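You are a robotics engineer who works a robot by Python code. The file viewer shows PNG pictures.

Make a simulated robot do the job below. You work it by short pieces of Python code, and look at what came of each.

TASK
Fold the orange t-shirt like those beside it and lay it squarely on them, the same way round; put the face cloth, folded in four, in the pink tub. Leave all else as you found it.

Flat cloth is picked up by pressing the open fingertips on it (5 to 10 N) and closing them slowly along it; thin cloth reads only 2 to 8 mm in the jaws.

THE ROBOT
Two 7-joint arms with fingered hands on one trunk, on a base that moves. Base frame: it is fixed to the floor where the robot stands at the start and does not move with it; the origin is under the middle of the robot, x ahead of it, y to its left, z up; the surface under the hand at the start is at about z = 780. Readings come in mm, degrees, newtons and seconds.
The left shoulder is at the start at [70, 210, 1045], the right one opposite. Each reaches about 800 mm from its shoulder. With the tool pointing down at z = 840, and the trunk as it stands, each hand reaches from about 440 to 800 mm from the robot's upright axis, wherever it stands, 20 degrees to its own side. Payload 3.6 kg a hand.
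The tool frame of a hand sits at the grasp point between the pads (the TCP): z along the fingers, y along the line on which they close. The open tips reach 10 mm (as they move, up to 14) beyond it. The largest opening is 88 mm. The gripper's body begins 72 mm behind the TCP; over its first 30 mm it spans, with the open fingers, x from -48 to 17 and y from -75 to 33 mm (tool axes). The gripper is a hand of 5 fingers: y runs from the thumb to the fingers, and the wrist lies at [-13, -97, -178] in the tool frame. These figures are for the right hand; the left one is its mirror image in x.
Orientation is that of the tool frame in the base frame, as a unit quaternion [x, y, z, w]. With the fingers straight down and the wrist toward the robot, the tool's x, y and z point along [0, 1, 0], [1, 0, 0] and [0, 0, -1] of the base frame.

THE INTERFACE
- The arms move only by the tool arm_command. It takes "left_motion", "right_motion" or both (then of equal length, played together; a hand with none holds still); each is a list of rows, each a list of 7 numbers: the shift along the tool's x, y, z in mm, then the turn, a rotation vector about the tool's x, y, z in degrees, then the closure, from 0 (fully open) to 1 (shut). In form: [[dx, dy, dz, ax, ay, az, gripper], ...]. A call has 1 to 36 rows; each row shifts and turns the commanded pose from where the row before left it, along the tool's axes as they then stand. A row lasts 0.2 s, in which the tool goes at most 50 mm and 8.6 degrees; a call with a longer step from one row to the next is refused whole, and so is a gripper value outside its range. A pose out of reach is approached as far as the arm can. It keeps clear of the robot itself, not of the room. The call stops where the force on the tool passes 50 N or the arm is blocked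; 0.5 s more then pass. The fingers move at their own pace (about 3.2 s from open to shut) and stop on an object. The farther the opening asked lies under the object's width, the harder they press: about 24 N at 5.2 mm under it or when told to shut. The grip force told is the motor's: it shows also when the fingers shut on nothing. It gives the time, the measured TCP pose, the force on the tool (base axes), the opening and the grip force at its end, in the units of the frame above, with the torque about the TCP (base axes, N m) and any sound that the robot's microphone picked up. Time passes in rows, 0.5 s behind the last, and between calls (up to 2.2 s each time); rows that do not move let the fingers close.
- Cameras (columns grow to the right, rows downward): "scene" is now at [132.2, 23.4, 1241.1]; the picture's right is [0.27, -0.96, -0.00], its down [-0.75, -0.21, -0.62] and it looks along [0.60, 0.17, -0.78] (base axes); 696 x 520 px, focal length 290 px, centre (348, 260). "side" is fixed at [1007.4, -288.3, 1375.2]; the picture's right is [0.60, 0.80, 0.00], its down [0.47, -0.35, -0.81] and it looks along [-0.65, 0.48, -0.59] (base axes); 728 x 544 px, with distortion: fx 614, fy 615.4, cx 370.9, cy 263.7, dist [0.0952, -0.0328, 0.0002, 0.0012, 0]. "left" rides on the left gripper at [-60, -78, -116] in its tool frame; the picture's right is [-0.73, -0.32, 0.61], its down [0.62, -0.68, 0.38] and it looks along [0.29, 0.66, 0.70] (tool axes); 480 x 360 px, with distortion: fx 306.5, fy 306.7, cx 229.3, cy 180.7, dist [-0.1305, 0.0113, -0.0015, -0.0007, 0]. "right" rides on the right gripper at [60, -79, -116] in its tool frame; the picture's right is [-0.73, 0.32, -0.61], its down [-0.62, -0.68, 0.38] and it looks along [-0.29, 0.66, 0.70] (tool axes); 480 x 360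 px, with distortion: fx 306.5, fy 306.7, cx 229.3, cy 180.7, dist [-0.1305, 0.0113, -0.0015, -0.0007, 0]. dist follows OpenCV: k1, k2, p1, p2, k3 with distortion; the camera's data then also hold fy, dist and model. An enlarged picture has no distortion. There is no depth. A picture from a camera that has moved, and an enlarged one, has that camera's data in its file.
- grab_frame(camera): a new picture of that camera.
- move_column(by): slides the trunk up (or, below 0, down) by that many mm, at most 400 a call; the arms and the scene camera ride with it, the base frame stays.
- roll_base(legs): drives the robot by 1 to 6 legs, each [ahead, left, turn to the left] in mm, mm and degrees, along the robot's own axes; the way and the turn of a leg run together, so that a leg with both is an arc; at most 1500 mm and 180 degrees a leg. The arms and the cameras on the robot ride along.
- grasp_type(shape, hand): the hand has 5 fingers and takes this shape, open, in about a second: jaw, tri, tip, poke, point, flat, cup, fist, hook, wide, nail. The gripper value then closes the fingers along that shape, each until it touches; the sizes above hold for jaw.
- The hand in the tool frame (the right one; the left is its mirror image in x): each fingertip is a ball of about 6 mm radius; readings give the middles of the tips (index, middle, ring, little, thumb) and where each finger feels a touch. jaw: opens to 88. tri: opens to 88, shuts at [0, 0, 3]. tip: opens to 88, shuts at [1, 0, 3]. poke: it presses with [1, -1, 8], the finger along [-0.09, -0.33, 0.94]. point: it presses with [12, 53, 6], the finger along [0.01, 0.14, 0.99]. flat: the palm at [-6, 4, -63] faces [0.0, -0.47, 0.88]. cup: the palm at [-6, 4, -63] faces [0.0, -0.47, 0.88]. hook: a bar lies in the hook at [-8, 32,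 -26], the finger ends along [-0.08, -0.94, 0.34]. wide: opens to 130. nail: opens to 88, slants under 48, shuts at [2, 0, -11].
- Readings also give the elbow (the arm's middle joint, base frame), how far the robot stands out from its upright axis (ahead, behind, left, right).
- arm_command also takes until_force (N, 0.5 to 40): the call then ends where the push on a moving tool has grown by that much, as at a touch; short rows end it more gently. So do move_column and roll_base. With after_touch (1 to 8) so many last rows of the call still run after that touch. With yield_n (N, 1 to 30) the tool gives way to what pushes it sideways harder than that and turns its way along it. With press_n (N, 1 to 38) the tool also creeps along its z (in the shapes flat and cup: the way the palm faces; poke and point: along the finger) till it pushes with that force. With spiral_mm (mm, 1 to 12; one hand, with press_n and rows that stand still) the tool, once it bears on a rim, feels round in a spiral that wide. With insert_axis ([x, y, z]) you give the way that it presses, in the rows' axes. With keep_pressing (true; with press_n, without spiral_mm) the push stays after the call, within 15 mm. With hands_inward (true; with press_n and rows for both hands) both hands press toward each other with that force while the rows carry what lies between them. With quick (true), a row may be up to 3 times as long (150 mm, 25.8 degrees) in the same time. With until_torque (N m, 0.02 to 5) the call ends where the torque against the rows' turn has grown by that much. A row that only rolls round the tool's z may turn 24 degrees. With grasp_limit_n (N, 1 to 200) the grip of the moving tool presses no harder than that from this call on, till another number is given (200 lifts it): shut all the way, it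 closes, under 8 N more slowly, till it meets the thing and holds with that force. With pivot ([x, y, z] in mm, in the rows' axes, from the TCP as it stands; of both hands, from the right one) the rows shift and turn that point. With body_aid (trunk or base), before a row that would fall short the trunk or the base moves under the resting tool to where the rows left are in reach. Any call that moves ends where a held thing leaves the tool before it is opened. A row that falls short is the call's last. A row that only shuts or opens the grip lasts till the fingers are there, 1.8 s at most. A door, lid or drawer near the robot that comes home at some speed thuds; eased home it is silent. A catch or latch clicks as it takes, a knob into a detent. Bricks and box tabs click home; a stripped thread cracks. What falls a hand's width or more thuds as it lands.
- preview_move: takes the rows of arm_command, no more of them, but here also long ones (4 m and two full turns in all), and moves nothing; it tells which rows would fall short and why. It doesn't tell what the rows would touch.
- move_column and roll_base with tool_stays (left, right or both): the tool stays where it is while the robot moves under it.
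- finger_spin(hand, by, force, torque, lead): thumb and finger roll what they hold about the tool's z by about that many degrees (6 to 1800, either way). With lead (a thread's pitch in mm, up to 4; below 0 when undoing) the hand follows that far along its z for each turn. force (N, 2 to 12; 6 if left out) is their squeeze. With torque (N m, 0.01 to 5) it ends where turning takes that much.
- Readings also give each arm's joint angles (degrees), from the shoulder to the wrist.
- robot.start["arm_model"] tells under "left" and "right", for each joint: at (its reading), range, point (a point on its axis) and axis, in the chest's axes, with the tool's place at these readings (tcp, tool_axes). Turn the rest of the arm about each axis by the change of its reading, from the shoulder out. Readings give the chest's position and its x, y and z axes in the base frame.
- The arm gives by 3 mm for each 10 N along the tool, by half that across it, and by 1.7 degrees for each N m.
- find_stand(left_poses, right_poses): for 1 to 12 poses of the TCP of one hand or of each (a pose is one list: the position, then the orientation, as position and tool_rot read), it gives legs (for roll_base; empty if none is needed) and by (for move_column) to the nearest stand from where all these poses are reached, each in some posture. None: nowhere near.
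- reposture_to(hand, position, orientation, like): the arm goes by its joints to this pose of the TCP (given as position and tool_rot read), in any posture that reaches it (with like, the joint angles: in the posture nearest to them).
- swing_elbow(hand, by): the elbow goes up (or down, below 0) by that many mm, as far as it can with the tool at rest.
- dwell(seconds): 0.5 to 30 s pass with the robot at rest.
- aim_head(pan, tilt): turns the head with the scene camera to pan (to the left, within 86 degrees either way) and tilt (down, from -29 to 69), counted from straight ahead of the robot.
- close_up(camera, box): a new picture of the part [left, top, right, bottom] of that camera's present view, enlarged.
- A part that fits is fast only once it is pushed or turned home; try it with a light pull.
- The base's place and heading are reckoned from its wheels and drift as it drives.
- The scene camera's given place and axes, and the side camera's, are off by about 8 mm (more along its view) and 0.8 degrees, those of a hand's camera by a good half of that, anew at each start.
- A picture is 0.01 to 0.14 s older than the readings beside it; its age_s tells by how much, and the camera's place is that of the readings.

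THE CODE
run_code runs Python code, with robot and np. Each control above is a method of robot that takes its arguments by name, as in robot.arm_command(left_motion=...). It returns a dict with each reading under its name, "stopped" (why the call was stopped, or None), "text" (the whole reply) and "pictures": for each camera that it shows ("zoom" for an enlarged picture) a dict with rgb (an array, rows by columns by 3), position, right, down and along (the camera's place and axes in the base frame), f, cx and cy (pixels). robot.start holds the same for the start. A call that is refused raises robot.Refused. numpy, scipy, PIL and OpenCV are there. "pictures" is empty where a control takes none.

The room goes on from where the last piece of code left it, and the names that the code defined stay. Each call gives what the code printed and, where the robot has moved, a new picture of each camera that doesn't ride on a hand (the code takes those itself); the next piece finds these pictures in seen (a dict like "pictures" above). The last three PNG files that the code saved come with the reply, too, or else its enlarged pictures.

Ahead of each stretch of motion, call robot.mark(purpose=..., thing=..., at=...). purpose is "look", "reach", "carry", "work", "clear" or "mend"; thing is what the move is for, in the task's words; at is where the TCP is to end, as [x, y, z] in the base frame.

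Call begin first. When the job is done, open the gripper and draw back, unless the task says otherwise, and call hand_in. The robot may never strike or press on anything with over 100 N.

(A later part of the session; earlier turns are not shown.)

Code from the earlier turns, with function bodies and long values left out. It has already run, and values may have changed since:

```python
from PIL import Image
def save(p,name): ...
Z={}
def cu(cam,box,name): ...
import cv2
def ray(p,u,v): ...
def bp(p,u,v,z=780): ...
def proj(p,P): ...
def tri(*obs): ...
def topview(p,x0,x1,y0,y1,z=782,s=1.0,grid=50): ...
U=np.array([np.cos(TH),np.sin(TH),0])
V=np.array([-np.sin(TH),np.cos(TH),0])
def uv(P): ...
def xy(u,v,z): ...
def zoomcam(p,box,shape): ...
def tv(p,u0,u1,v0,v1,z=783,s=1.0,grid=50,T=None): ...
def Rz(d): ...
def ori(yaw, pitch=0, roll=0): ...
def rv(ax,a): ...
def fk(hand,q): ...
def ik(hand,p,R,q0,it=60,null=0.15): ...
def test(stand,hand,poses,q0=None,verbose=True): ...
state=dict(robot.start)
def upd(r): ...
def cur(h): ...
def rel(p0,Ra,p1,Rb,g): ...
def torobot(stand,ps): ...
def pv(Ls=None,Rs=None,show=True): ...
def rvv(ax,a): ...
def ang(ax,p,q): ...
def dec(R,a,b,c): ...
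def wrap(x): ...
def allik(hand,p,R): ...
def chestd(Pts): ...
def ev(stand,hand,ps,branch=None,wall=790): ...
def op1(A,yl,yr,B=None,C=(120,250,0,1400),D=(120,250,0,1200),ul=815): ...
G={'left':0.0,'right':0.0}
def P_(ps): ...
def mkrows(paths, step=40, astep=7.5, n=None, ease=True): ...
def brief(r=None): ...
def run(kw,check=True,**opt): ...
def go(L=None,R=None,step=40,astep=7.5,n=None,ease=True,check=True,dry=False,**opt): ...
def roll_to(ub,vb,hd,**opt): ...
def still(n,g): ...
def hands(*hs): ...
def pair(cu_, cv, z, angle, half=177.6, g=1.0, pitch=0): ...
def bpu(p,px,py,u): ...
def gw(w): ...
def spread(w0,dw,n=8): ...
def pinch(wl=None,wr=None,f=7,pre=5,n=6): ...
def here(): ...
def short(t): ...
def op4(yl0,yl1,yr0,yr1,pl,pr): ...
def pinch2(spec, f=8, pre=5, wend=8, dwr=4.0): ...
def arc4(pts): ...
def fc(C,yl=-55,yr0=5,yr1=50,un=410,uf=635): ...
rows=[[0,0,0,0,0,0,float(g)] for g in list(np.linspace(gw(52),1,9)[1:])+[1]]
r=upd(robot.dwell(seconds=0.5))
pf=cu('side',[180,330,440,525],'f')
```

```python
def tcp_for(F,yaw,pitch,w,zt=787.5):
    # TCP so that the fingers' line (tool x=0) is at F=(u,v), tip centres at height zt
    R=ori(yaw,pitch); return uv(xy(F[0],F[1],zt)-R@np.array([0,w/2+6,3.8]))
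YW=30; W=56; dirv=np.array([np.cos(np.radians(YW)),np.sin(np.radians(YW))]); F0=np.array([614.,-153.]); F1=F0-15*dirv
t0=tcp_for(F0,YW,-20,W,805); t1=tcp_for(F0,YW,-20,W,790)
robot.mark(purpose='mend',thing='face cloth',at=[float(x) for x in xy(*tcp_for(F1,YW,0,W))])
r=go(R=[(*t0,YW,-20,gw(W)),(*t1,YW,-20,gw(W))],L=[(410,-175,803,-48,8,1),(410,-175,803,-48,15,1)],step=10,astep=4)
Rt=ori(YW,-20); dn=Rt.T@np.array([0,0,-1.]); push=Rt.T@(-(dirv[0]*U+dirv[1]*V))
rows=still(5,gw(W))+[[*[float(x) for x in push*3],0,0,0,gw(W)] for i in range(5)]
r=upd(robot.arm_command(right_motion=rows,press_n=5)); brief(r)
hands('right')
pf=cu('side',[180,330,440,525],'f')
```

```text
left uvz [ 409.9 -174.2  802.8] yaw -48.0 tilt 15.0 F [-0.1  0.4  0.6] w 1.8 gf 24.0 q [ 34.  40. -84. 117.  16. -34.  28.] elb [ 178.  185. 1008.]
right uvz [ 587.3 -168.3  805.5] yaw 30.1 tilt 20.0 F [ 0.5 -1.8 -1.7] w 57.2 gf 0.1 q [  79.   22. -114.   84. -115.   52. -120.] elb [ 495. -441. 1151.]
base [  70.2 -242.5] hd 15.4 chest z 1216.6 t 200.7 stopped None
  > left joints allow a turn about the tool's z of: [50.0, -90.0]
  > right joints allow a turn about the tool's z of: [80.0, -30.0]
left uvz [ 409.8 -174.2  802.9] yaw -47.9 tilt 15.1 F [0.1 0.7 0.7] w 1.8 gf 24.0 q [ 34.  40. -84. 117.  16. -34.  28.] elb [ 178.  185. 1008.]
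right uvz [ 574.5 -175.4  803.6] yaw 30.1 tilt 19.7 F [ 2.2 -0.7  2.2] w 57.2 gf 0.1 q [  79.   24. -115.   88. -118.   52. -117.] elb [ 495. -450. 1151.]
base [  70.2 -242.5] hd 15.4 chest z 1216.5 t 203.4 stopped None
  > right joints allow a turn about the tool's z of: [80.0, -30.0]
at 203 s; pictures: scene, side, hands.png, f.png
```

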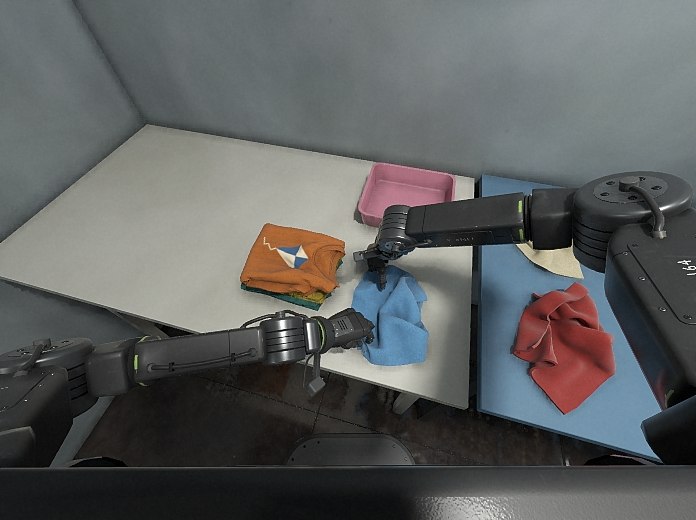

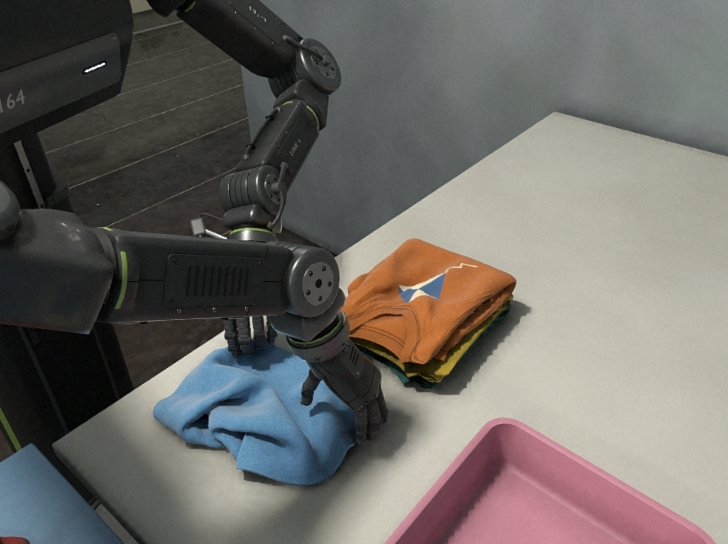

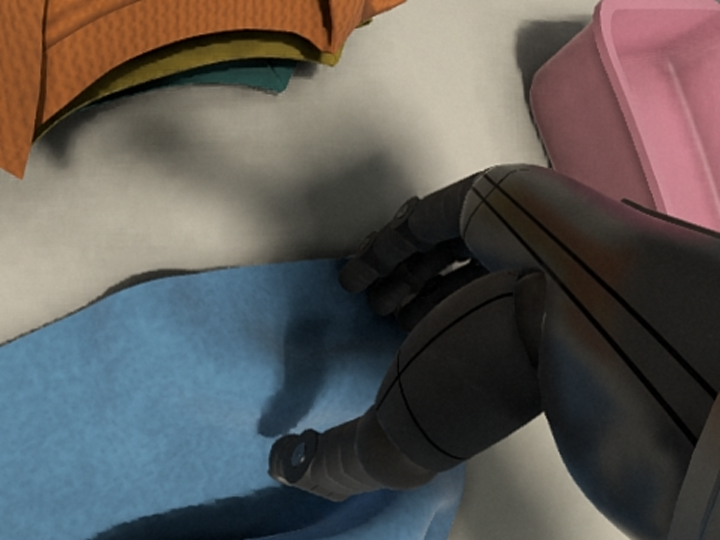

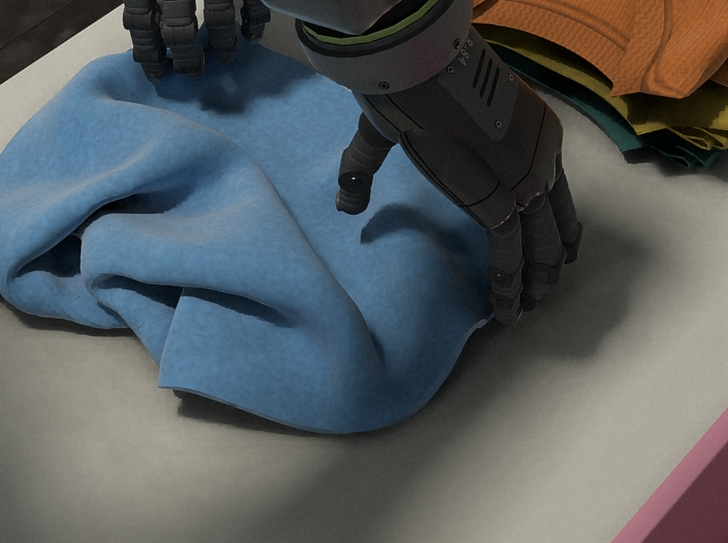

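```python
pR,RR=cur('right'); Fc=uv(pR+RR@np.array([0,34.3,3.8])); print(Fc)
pts=[(*tcp_for(Fc[:2],YW,pt_,56.6,Fc[2]-0.5),YW,pt_,gw(W)) for pt_ in (-13,-6,1.5)]
r=go(R=pts,step=10,astep=4)
hands('right'); h1=Z['hright']
r=upd(robot.arm_command(right_motion=still(3,gw(W))+[[0,0,0,0,0,0,gw(w)] for w in (51,46,41,36)],press_n=7)); brief(r); G['right']=gw(36)
hands('right')
Image.fromarray(np.hstack([cv2.resize(x['rgb'],None,fx=1.5,fy=1.5) for x in (h1,Z['hright'])])).save('hands.png')
pf=cu('side',[180,330,440,525],'f')
```

```text
[ 601.4 -159.8  788.5]
left uvz [ 409.7 -174.5  803. ] yaw -47.9 tilt 15.1 F [0.1 0.9 0.9] w 1.8 gf 24.0 q [ 34.  40. -84. 117.  16. -34.  28.] elb [ 179.  184. 1008.]
right uvz [ 570.3 -177.6  792. ] yaw 30.2 tilt 0.9 F [ 0.5 -0.3  6.9] w 56.9 gf 0.0 q [  72.   31. -114.  100. -159.   52.  -91.] elb [ 480. -492. 1118.]
base [  70.2 -242.5] hd 15.4 chest z 1216.6 t 205.4 stopped None
  > right joints allow a turn about the tool's z of: [130.0, -60.0]
left uvz [ 409.4 -174.3  803. ] yaw -47.9 tilt 15.1 F [-0.2  0.4  0.8] w 1.7 gf 24.2 q [ 34.  40. -84. 117.  16. -34.  28.] elb [ 179.  184. 1008.]
right uvz [ 571.1 -177.2  791.2] yaw 30.2 tilt 1.2 F [1.2 0.6 9.7] w 17.6 gf 0.9 q [  71.   31. -114.  100. -159.   52.  -91.] elb [ 478. -491. 1117.]
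base [  70.2 -242.5] hd 15.4 chest z 1216.6 t 209.1 stopped None
  > left_mean force: [-0.05, 0.6, 0.89]
  > right_mean force: [0.65, -0.05, 5.78]
  > right joints allow a turn about the tool's z of: [130.0, -60.0]
at 209 s; pictures: scene, side, hands.png, f.png
```

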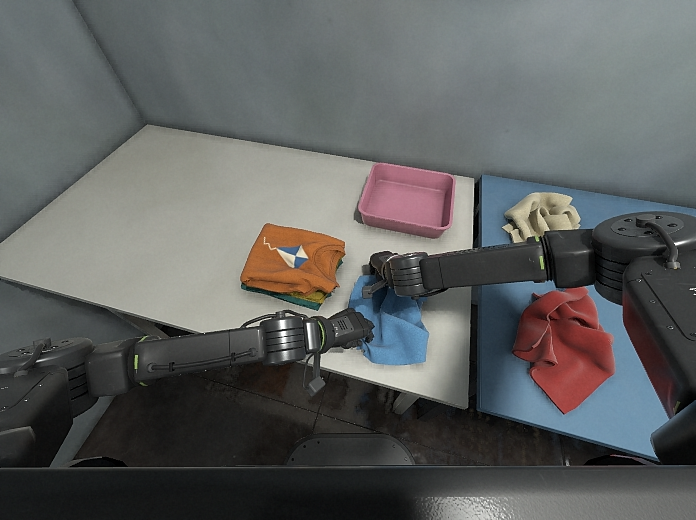

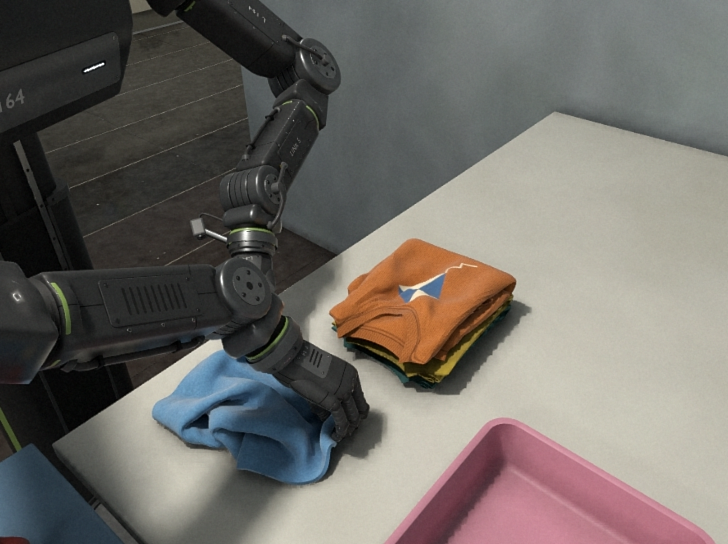

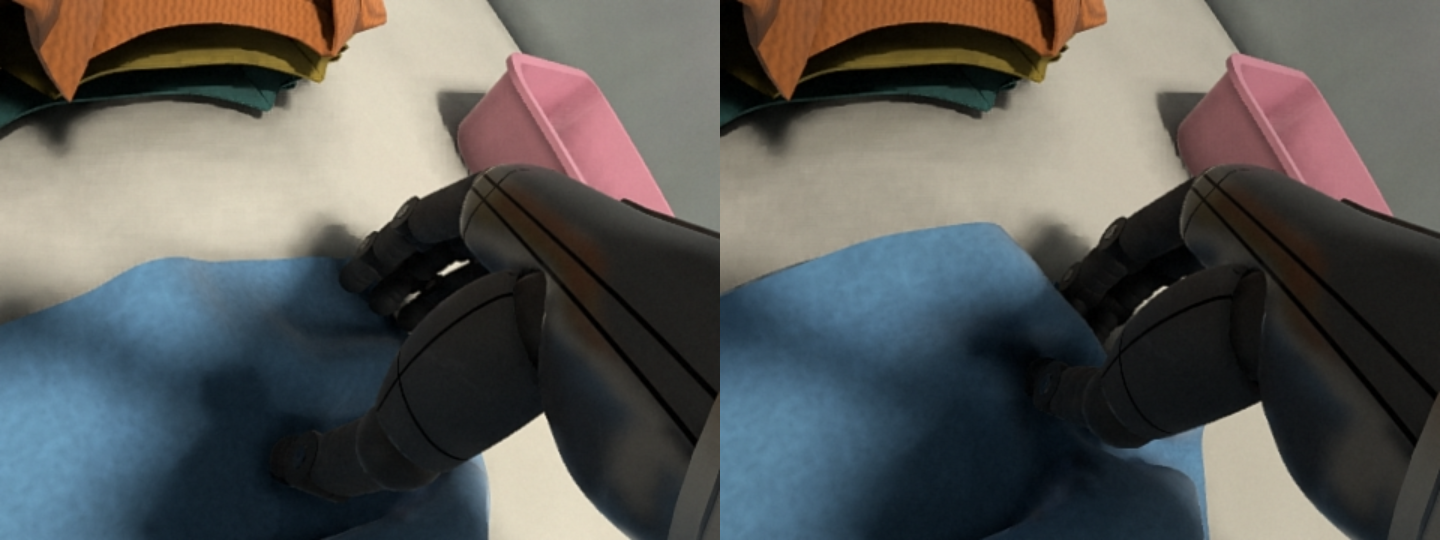

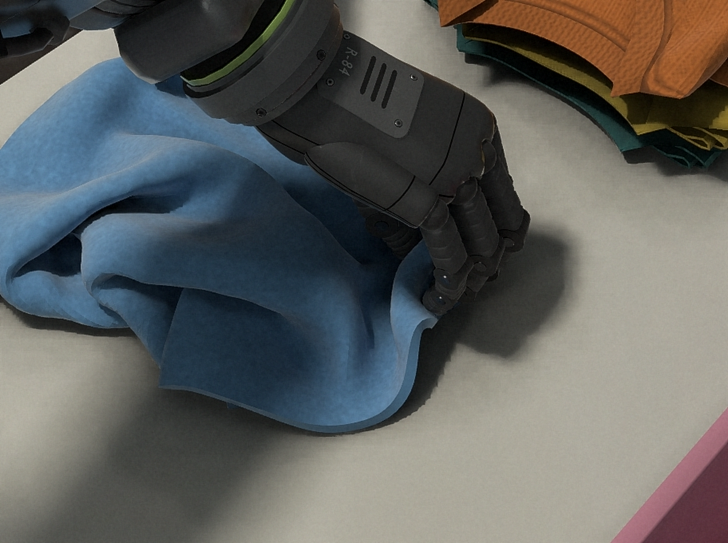

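```python
r=upd(robot.arm_command(right_motion=[[0,0,0,0,0,0,g] for g in (0.85,1,1)],press_n=6)); brief(r); G['right']=1.0
robot.mark(purpose='work',thing='face cloth',at=[float(x) for x in xy(425,-185,880)])
r=go(L=[(414,-176,830,-48,10,1),(424,-182,885,-50,5,1)],R=[(576,-178,822,31,1,1),(590,-184,885,36,0,1)],step=16)
hands()
pf=cu('side',[130,230,450,500],'f')
```

```text
left uvz [ 409.7 -174.6  802.9] yaw -47.9 tilt 15.1 F [-0.3  0.5  1.1] w 1.7 gf 24.1 q [ 34.  40. -84. 117.  16. -34.  28.] elb [ 179.  184. 1008.]
right uvz [ 570.6 -177.8  790.9] yaw 30.2 tilt 1.2 F [ 1.7 -1.2  6.8] w 9.2 gf 24.1 q [  71.   31. -114.  100. -159.   52.  -91.] elb [ 478. -491. 1117.]
base [  70.2 -242.5] hd 15.4 chest z 1216.5 t 210.6 stopped None
  > left_mean force: [-0.25, 0.41, 0.89]
  > right_mean force: [0.87, -0.06, 6.06]
  > right joints allow a turn about the tool's z of: [130.0, -60.0]
left uvz [ 425.  -183.4  885. ] yaw -50.1 tilt 4.8 F [1.  0.5 0.1] w 1.6 gf 23.9 q [ 51.  35. -84. 125.  36. -56.  27.] elb [ 248.  179. 1051.]
right uvz [ 590.1 -184.2  882.8] yaw 35.8 tilt 0.2 F [-0.6 -0.3 -0.5] w 6.5 gf 24.2 q [  85.   37. -113.  108. -143.   50. -104.] elb [ 487. -517. 1182.]
base [  70.2 -242.5] hd 15.4 chest z 1216.9 t 213.5 stopped None
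  > left joints allow a turn about the tool's z of: [90.0, -30.0]
  > right joints allow a turn about the tool's z of: [120.0, -30.0]
at 213 s; pictures: scene, side, hands.png, f.png
```

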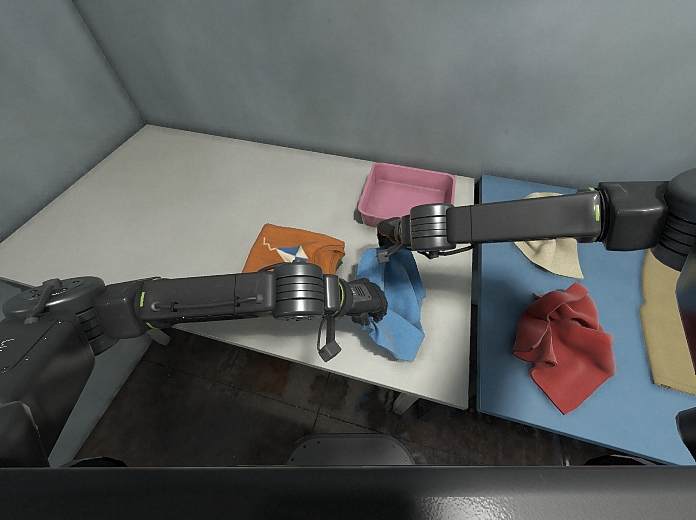

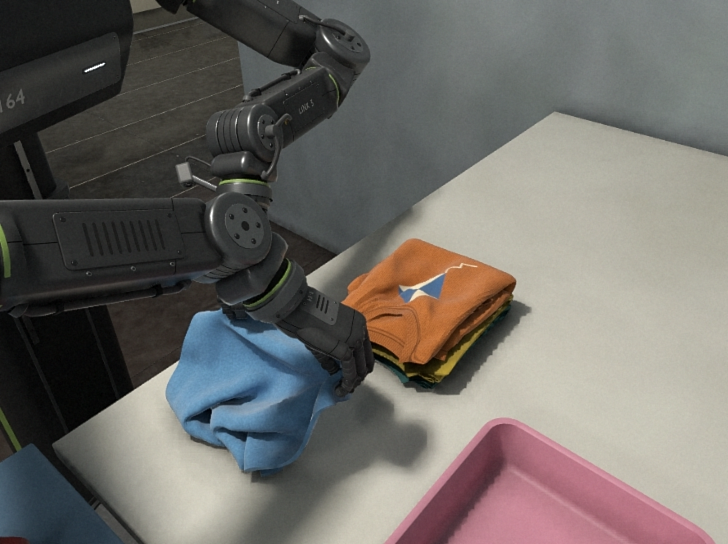

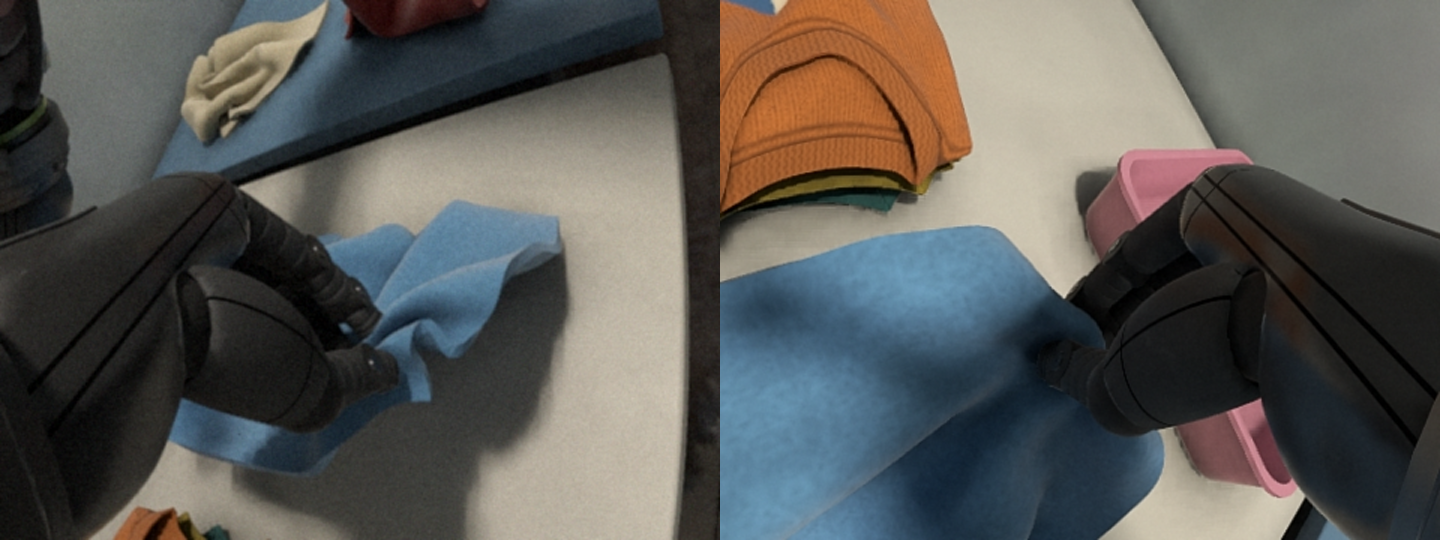

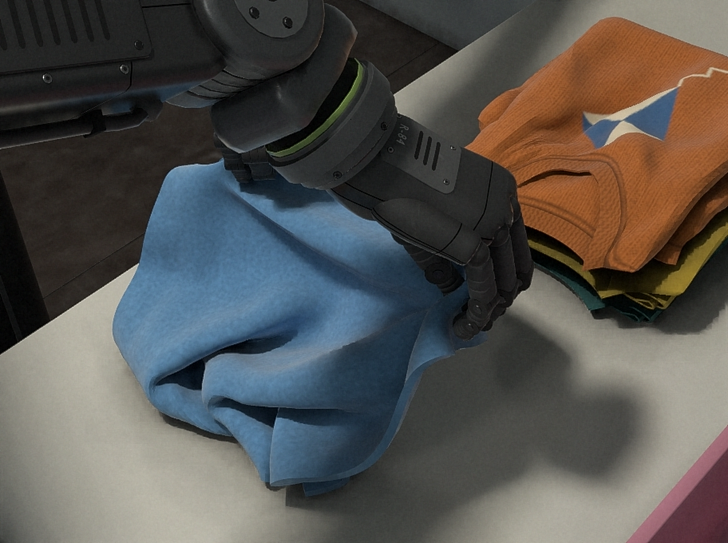

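```python
robot.mark(purpose='work',thing='face cloth',at=[float(x) for x in xy(440,-190,1060)])
r=go(L=[(434,-188,980,-50,3,1),(440,-190,1060,-50,3,1)],R=[(599,-188,975,38,0,1),(605,-190,1050,40,0,1)],step=25)
r=upd(robot.dwell(seconds=0.8))
hands()
pf=cu('side',[100,150,480,500],'f')
p=cu('scene',[290,190,470,390],'e')
```

```text
left uvz [ 440.  -189.7 1060.2] yaw -50.0 tilt 3.1 F [1.  0.6 0. ] w 1.6 gf 23.7 q [ 79.  31. -76. 130.  66. -68.  35.] elb [ 313.  179. 1172.]
right uvz [ 605.3 -189.5 1049.4] yaw 39.8 tilt 0.3 F [-0.5 -0.3 -0.3] w 6.5 gf 24.0 q [ 107.   42. -108.  113. -111.   55. -124.] elb [ 473. -543. 1279.]
base [  70.2 -242.5] hd 15.4 chest z 1216.8 t 215.8 stopped None
  > left joints allow a turn about the tool's z of: [100.0, -130.0]
  > right joints allow a turn about the tool's z of: [110.0, -20.0]
at 218 s; pictures: scene, side, hands.png, f.png, e.png
```

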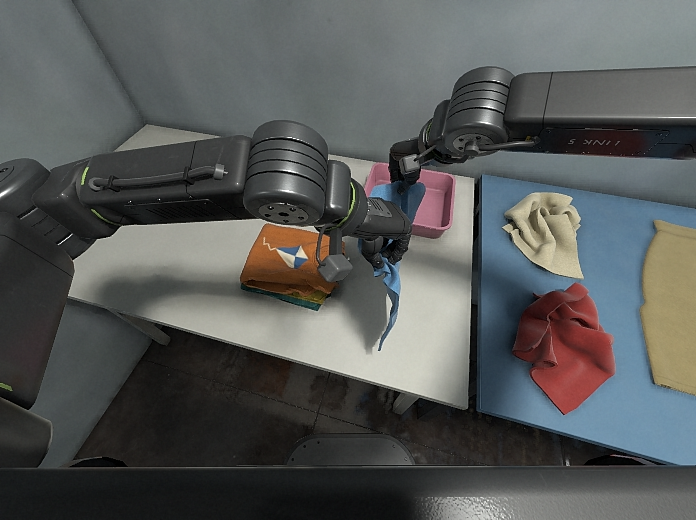

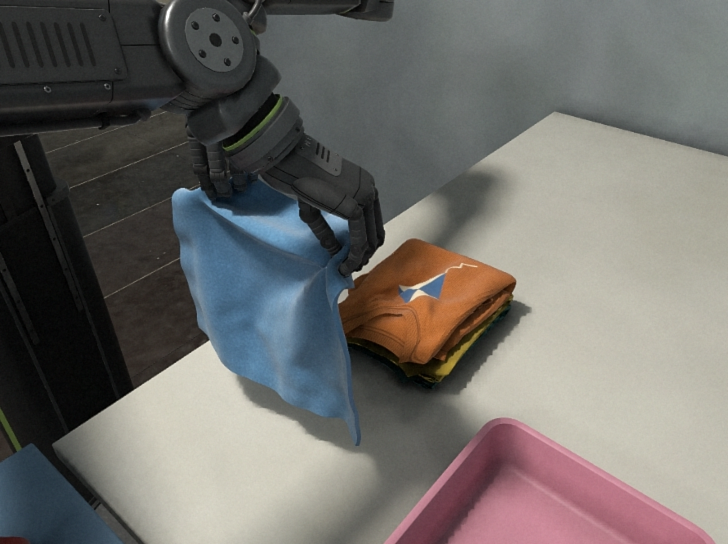

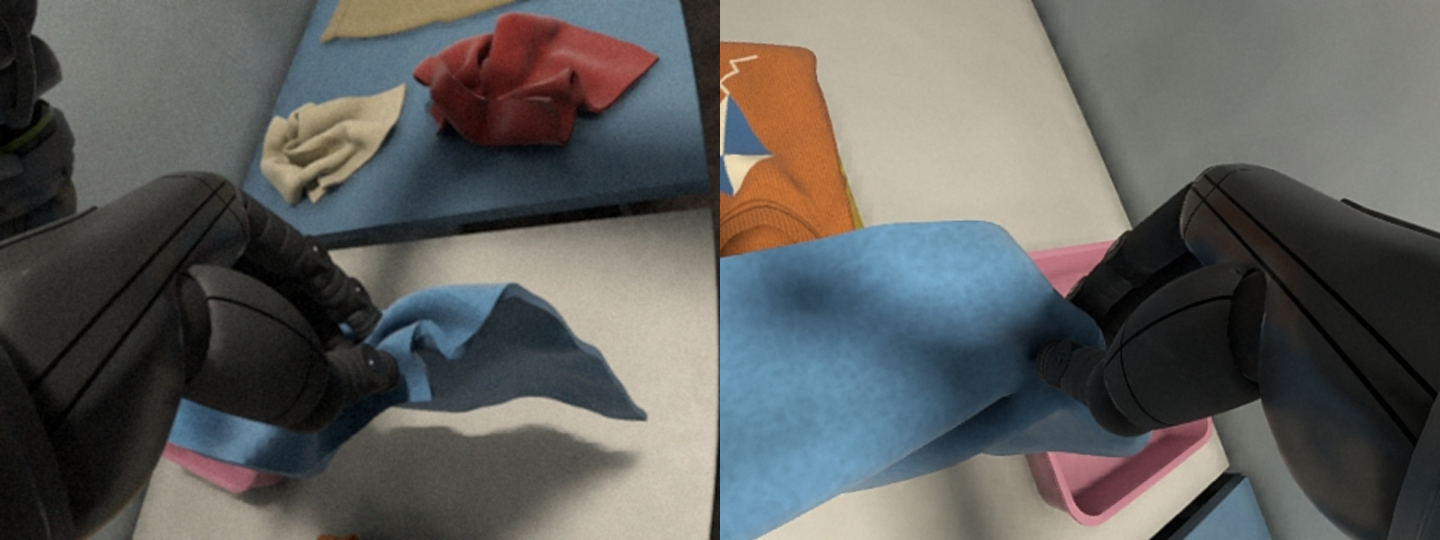

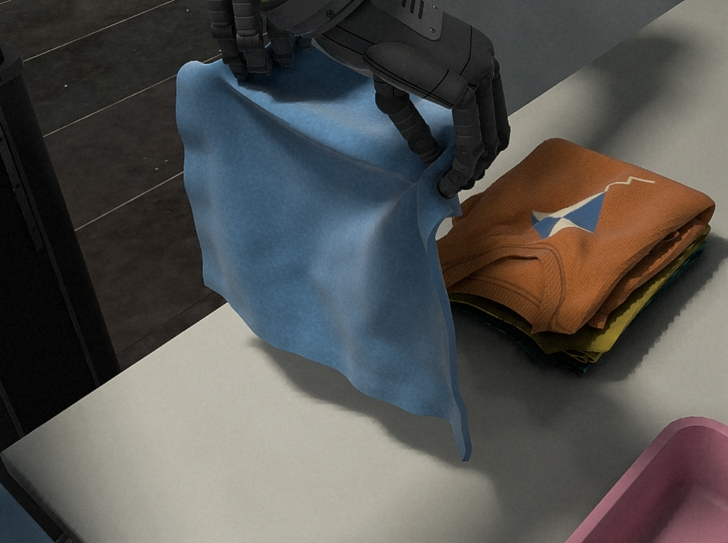

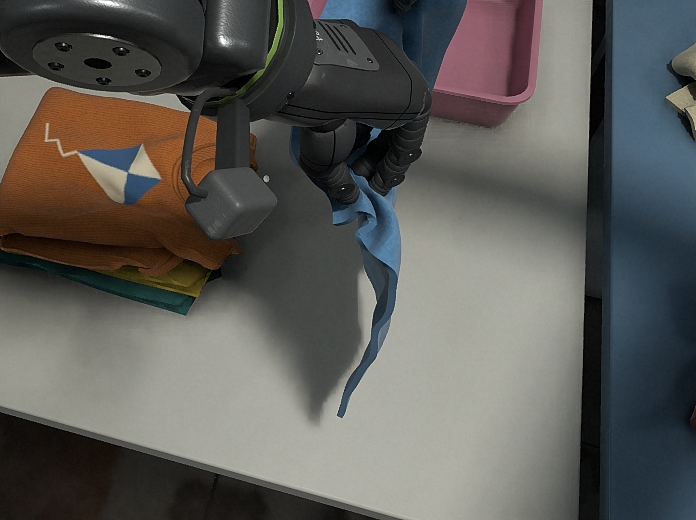

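```python
def sfix(p,du=7,dv=-11):
    q=dict(p); q['position']=p['position']+du*U+dv*V; return q
hl=Z['hleft']; hr=Z['hright']; ps=sfix(pf)
for n,o in dict(near=((p,341,417),(hl,646/1.5,418/1.5),(ps,205,283)),far=((ps,466,461),(hr,(1147-720)/1.5,442/1.5)),c1=((p,333,224),(hl,430/1.5,401/1.5)),bulge=((p,400,280),(hl,513/1.5,286/1.5),(ps,178,72))).items():
    X,res=tri(*o); print(n,uv(X),res)
for z in (800,815,830): print(z,uv(bp(ps,466,461,z)),uv(bp(ps,345,375,z)))
q=cu('scene',[360,165,460,240],'g')
```

```text
near [ 380.3 -220.3  850.2] [ 5.5  5.  10.2]
far [ 712.3 -269.9  958.9] [18.7 18.7]
c1 [ 435.1 -184.9 1022.9] [3.1 3.1]
bulge [ 396.4 -224.1 1047.9] [4.6 5.2 1.6]
800 [ 624.4 -197.5  800. ] [ 497.3 -196.5  800. ]
815 [ 632.1 -206.1  815. ] [ 508.3 -205.1  815. ]
830 [ 639.8 -214.7  830. ] [ 519.3 -213.7  830. ]
at 220 s; pictures: g.png
```

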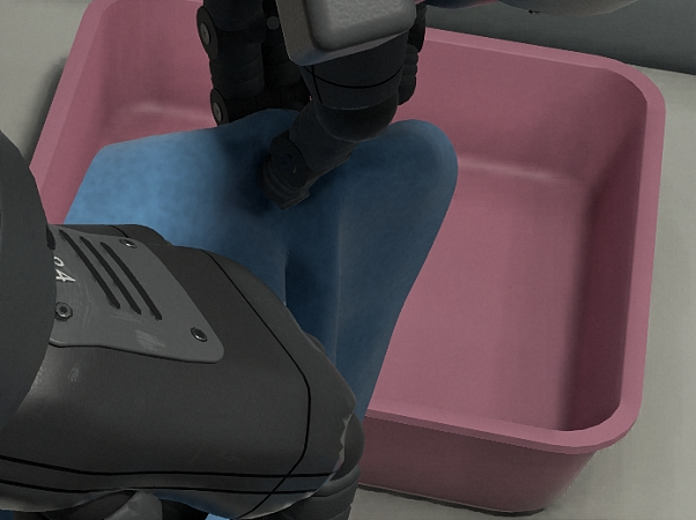

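```python
robot.mark(purpose='work',thing='face cloth',at=[float(x) for x in xy(458,-300,895)])
pts=[(452,-140,1035),(458,-140,1010),(458,-168,985),(458,-240,930),(458,-300,895)]
r=go(L=[(u_,v_,z_,-50,2,1) for u_,v_,z_ in pts],R=[(u_+165,v_,z_+6,40,0,1) for u_,v_,z_ in pts],step=16)
hands()
pf=cu('side',[100,270,440,525],'f')
p=cu('scene',[330,230,490,390],'e')
```

```text
left uvz [ 458.1 -299.2  895.1] yaw -50.3 tilt 2.0 F [1.  1.  0.3] w 1.6 gf 24.2 q [ 59.  10. -90. 109.  38. -62.  36.] elb [ 331.   74. 1062.]
right uvz [ 624.  -299.9  901.2] yaw 40.3 tilt 0.1 F [-0.7 -0.7 -0.2] w 6.5 gf 24.4 q [  91.   56. -118.  110. -131.   36. -128.] elb [ 443. -609. 1209.]
base [  70.2 -242.5] hd 15.4 chest z 1218.3 t 225.8 stopped None
  > left joints allow a turn about the tool's z of: [90.0, -30.0]
  > right joints allow a turn about the tool's z of: [140.0, -10.0]
at 226 s; pictures: scene, side, hands.png, f.png, e.png
```

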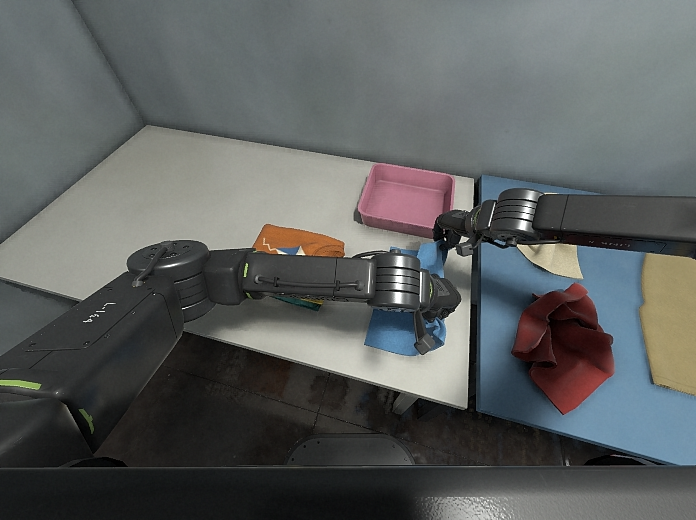

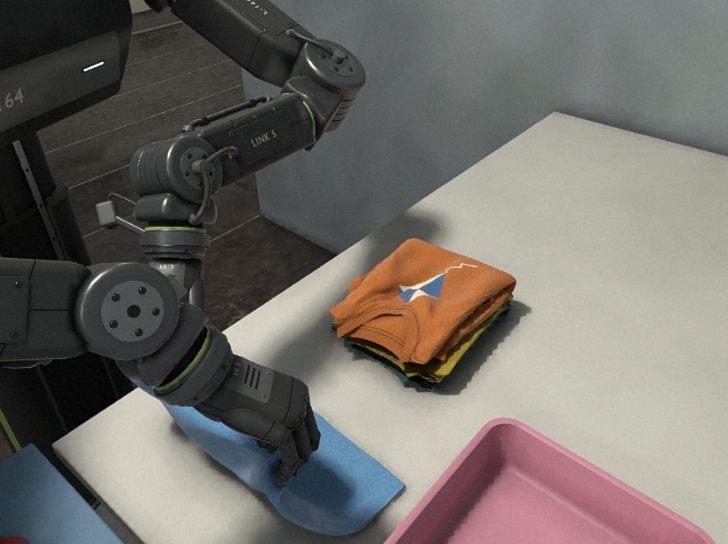

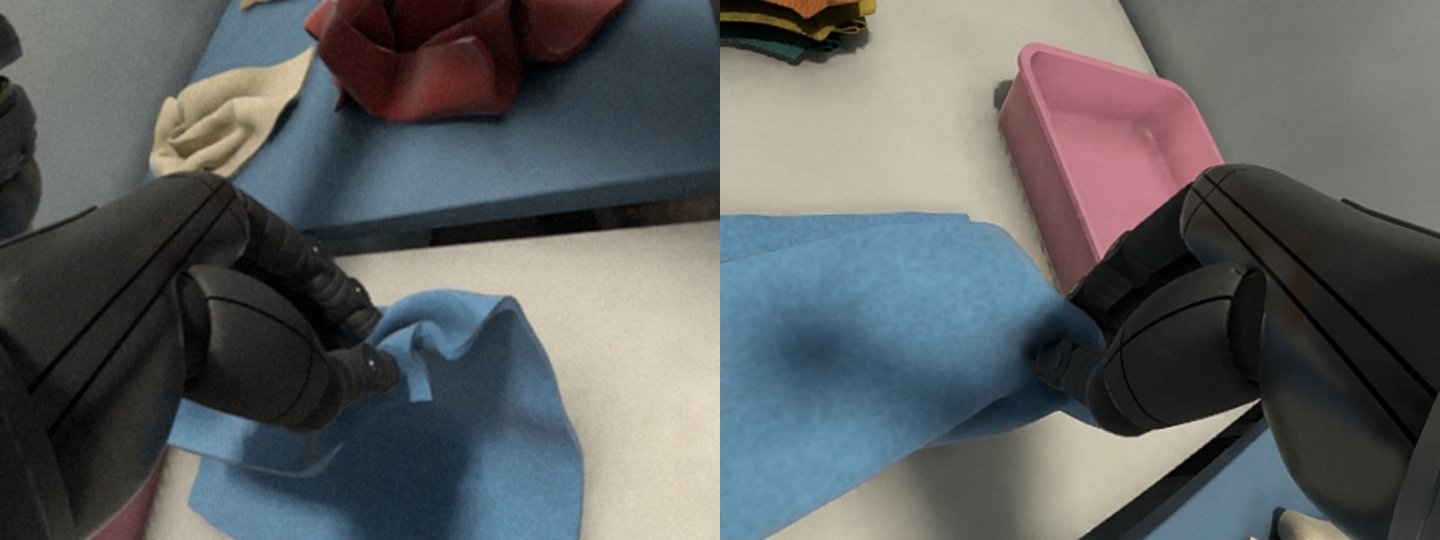

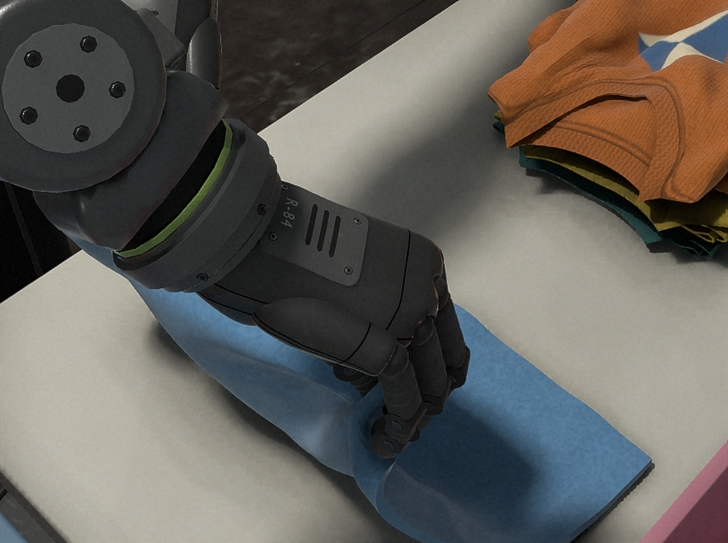

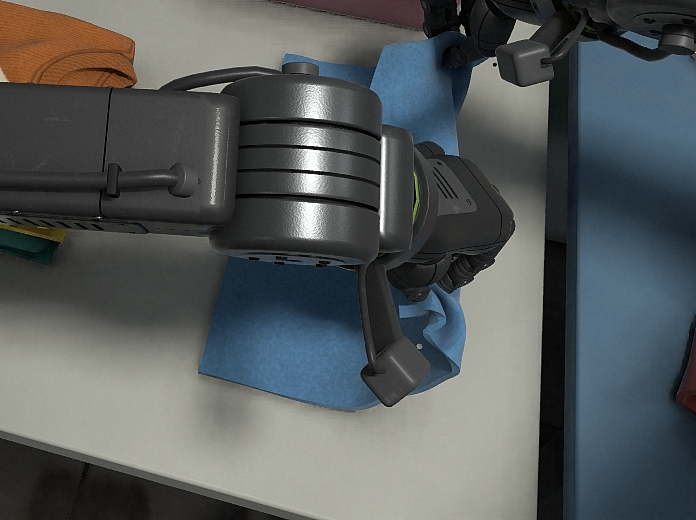

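```python
hl=Z['hleft']; hr=Z['hright']; ps=sfix(pf)
print('near',uv(bp(p,199,371,784)),' far',uv(bp(p,286,55,784)),uv(bp(ps,652,461,784)),uv(bp(hr,(968-720)/1.5,214/1.5,784)),uv(bp(hl,188/1.5,507/1.5,784)))
print('near edge',uv(bp(p,300,400,784)),uv(bp(hl,580/1.5,535/1.5,784)))
# held edge, as it now stands
for n,o in dict(tail_far=((p,385,46),(hr,(993-720)/1.5,226/1.5)),c1=((p,418,322),(hl,430/1.5,401/1.5))).items():
    X,res=tri(*o); print(n,uv(X),res)
```

```text
near [ 412.2 -187.1  784. ]  far [ 691.1 -194.9  784. ] [ 690.  -193.1  784. ] [ 691.7 -187.6  784. ] [ 682.7 -192.2  784. ]
near edge [ 410.9 -255.9  784. ] [ 408.3 -254.6  784. ]
tail_far [ 604.5 -259.3  920.6] [2.7 2.7]
c1 [ 424.1 -294.4  909.2] [8.4 8.4]
at 226 s; pictures: none, as the robot has not moved
```

```python
robot.mark(purpose='work',thing='face cloth',at=[float(x) for x in xy(455,-227,803)])
r=go(L=[(457,-275,878,-50,2,1),(456,-243,842,-50,1,1),(455,-227,803,-50,0,1)],R=[(624,-284,882,38,0,1),(624,-258,845,35,0,1),(624,-244,803,33,0,1)],step=13)
hands()
pf=cu('side',[100,290,440,544],'f')
p=cu('scene',[330,230,490,390],'e')
```

```text
left uvz [ 454.2 -226.7  803. ] yaw -49.8 tilt 0.3 F [3.  0.6 1.2] w 1.6 gf 24.2 q [ 53.  21. -95. 105.  34. -49.  30.] elb [ 290.  122. 1037.]
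right uvz [ 623.9 -244.4  803.7] yaw 33.0 tilt 0.3 F [-1.9 -0.5  0.4] w 6.4 gf 23.9 q [  74.   42. -113.   97. -150.   40. -106.] elb [ 469. -543. 1139.]
base [  70.2 -242.5] hd 15.4 chest z 1215.7 t 228.6 stopped None
  > left joints allow a turn about the tool's z of: [90.0, -40.0]
  > right joints allow a turn about the tool's z of: [130.0, -30.0]
at 229 s; pictures: scene, side, hands.png, f.png, e.png
```

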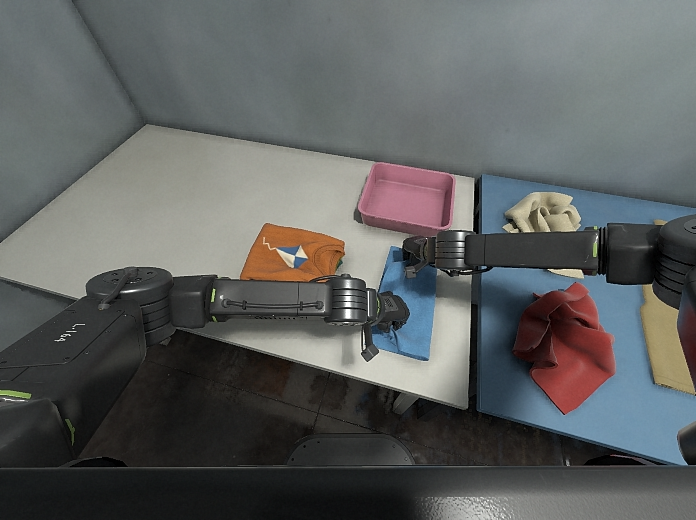

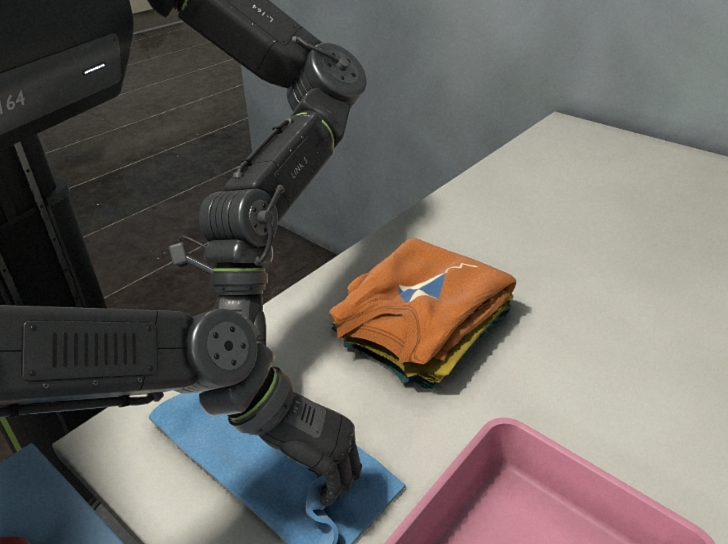

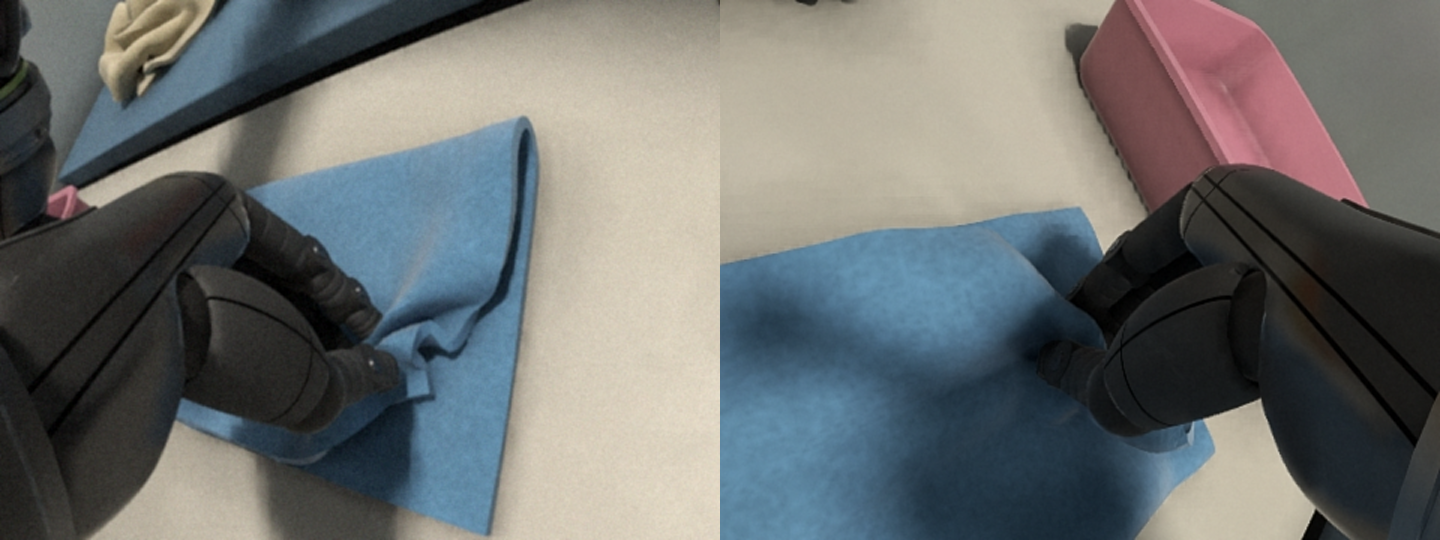

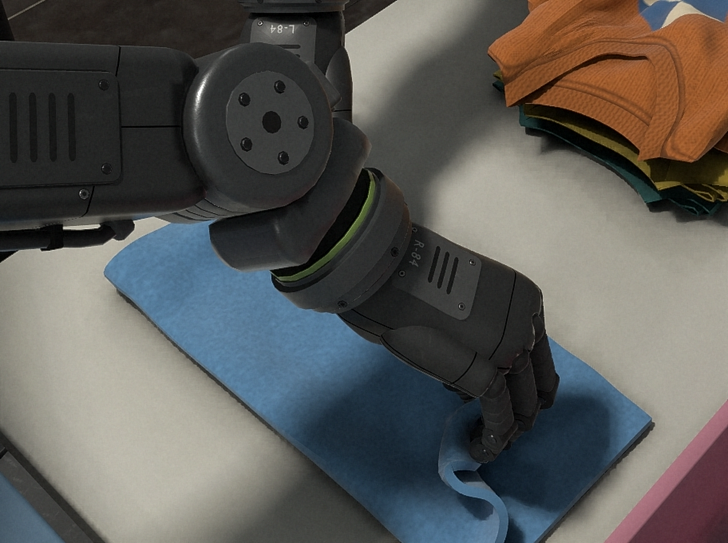

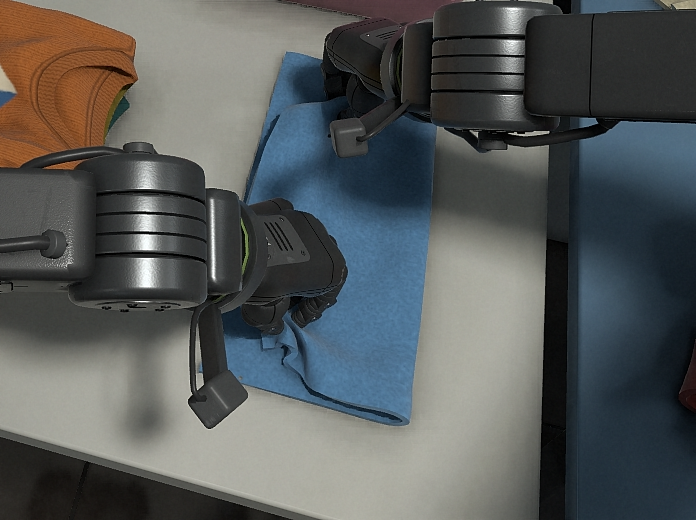

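```python
robot.mark(purpose='clear',thing='face cloth',at=[float(x) for x in xy(560,-258,890)])
yl=np.array([np.cos(np.radians(-50)),np.sin(np.radians(-50))]); yr=np.array([np.cos(np.radians(33)),np.sin(np.radians(33))])
a_=np.array([455,-227])-20*yl; b_=np.array([624,-244])+20*yr
r=go(L=[(*a_,805,-50,0,gw(42))],R=[(*b_,805,33,0,gw(48))],n=8,ease=False)
r=go(L=[(*a_,850,-50,0,gw(42)),(440,-60,930,-40,0,gw(42))],R=[(*b_,850,33,0,gw(52)),(600,-300,905,10,0,gw(80))],step=28)
pt=Z['tub']
print('floor back',uv(bp(pt,195,150,784)),uv(bp(pt,570,208,784)),'front outer',uv(bp(pt,140,412,780)),uv(bp(pt,520,485,780)),'left',uv(bp(pt,135,300,784)),'right',uv(bp(pt,555,380,784)))
print('rim',[uv(bp(pt,*x,845)) for x in [(300,378),(300,368),(400,72),(400,80),(115,180),(128,180),(632,260),(618,260)]])
pf=cu('side',[100,290,440,544],'f')
p=cu('scene',[330,230,490,390],'e')
Image.fromarray(tv(p,380,730,-380,-140,z=789,s=2.2,grid=20)).save('g.png')
```

```text
left uvz [ 442.2 -212.   805. ] yaw -49.8 tilt 0.5 F [0.7 0.1 0.9] w 41.0 gf 0.1 q [ 53.  24. -95. 108.  34. -50.  30.] elb [ 281.  136. 1039.]
right uvz [ 640.5 -233.3  805.1] yaw 33.0 tilt 0.3 F [ 0.  -0.4 -0.3] w 47.1 gf 0.2 q [  75.   39. -113.   93. -148.   38. -108.] elb [ 475. -529. 1139.]
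base [  70.2 -242.5] hd 15.4 chest z 1215.7 t 230.7 stopped None
  > left joints allow a turn about the tool's z of: [100.0, -40.0]
  > right joints allow a turn about the tool's z of: [120.0, -30.0]
left uvz [440.3 -59.6 929.1] yaw -40.3 tilt 0.5 F [ 0.3 -0.5  0.6] w 41.0 gf 0.1 q [ 66.  54. -87. 129.  53. -52.  26.] elb [ 203.  251. 1136.]
right uvz [ 600.6 -299.9  905. ] yaw 9.9 tilt 0.3 F [-0.2 -0.2 -0.3] w 80.6 gf 0.0 q [  84.   54. -109.  120. -146.   66.  -90.] elb [ 449. -598. 1185.]
base [  70.2 -242.5] hd 15.4 chest z 1216.7 t 233.9 stopped None
  > left joints allow a turn about the tool's z of: [190.0, -40.0]
  > right joints allow a turn about the tool's z of: [120.0, -50.0]
floor back [ 942.6 -107.5  784. ] [ 949.6 -313.3  784. ] front outer [ 749.  -120.7  780. ] [ 751.6 -306.8  780. ] left [ 819.9 -101.5  784. ] right [ 820.5 -316.4  784. ]
rim [array([ 730.7, -194.9,  845. ]), array([ 736.8, -193.9,  845. ]), array([ 958.3, -208.5,  845. ]), array([ 951.8, -209.4,  845. ]), array([837.5, -83.8, 845. ]), array([839.2, -90. , 845. ]), array([ 847.2, -334.6,  845. ]), array([ 845.5, -328.2,  845. ])]
at 234 s; pictures: scene, side, f.png, e.png, g.png
```

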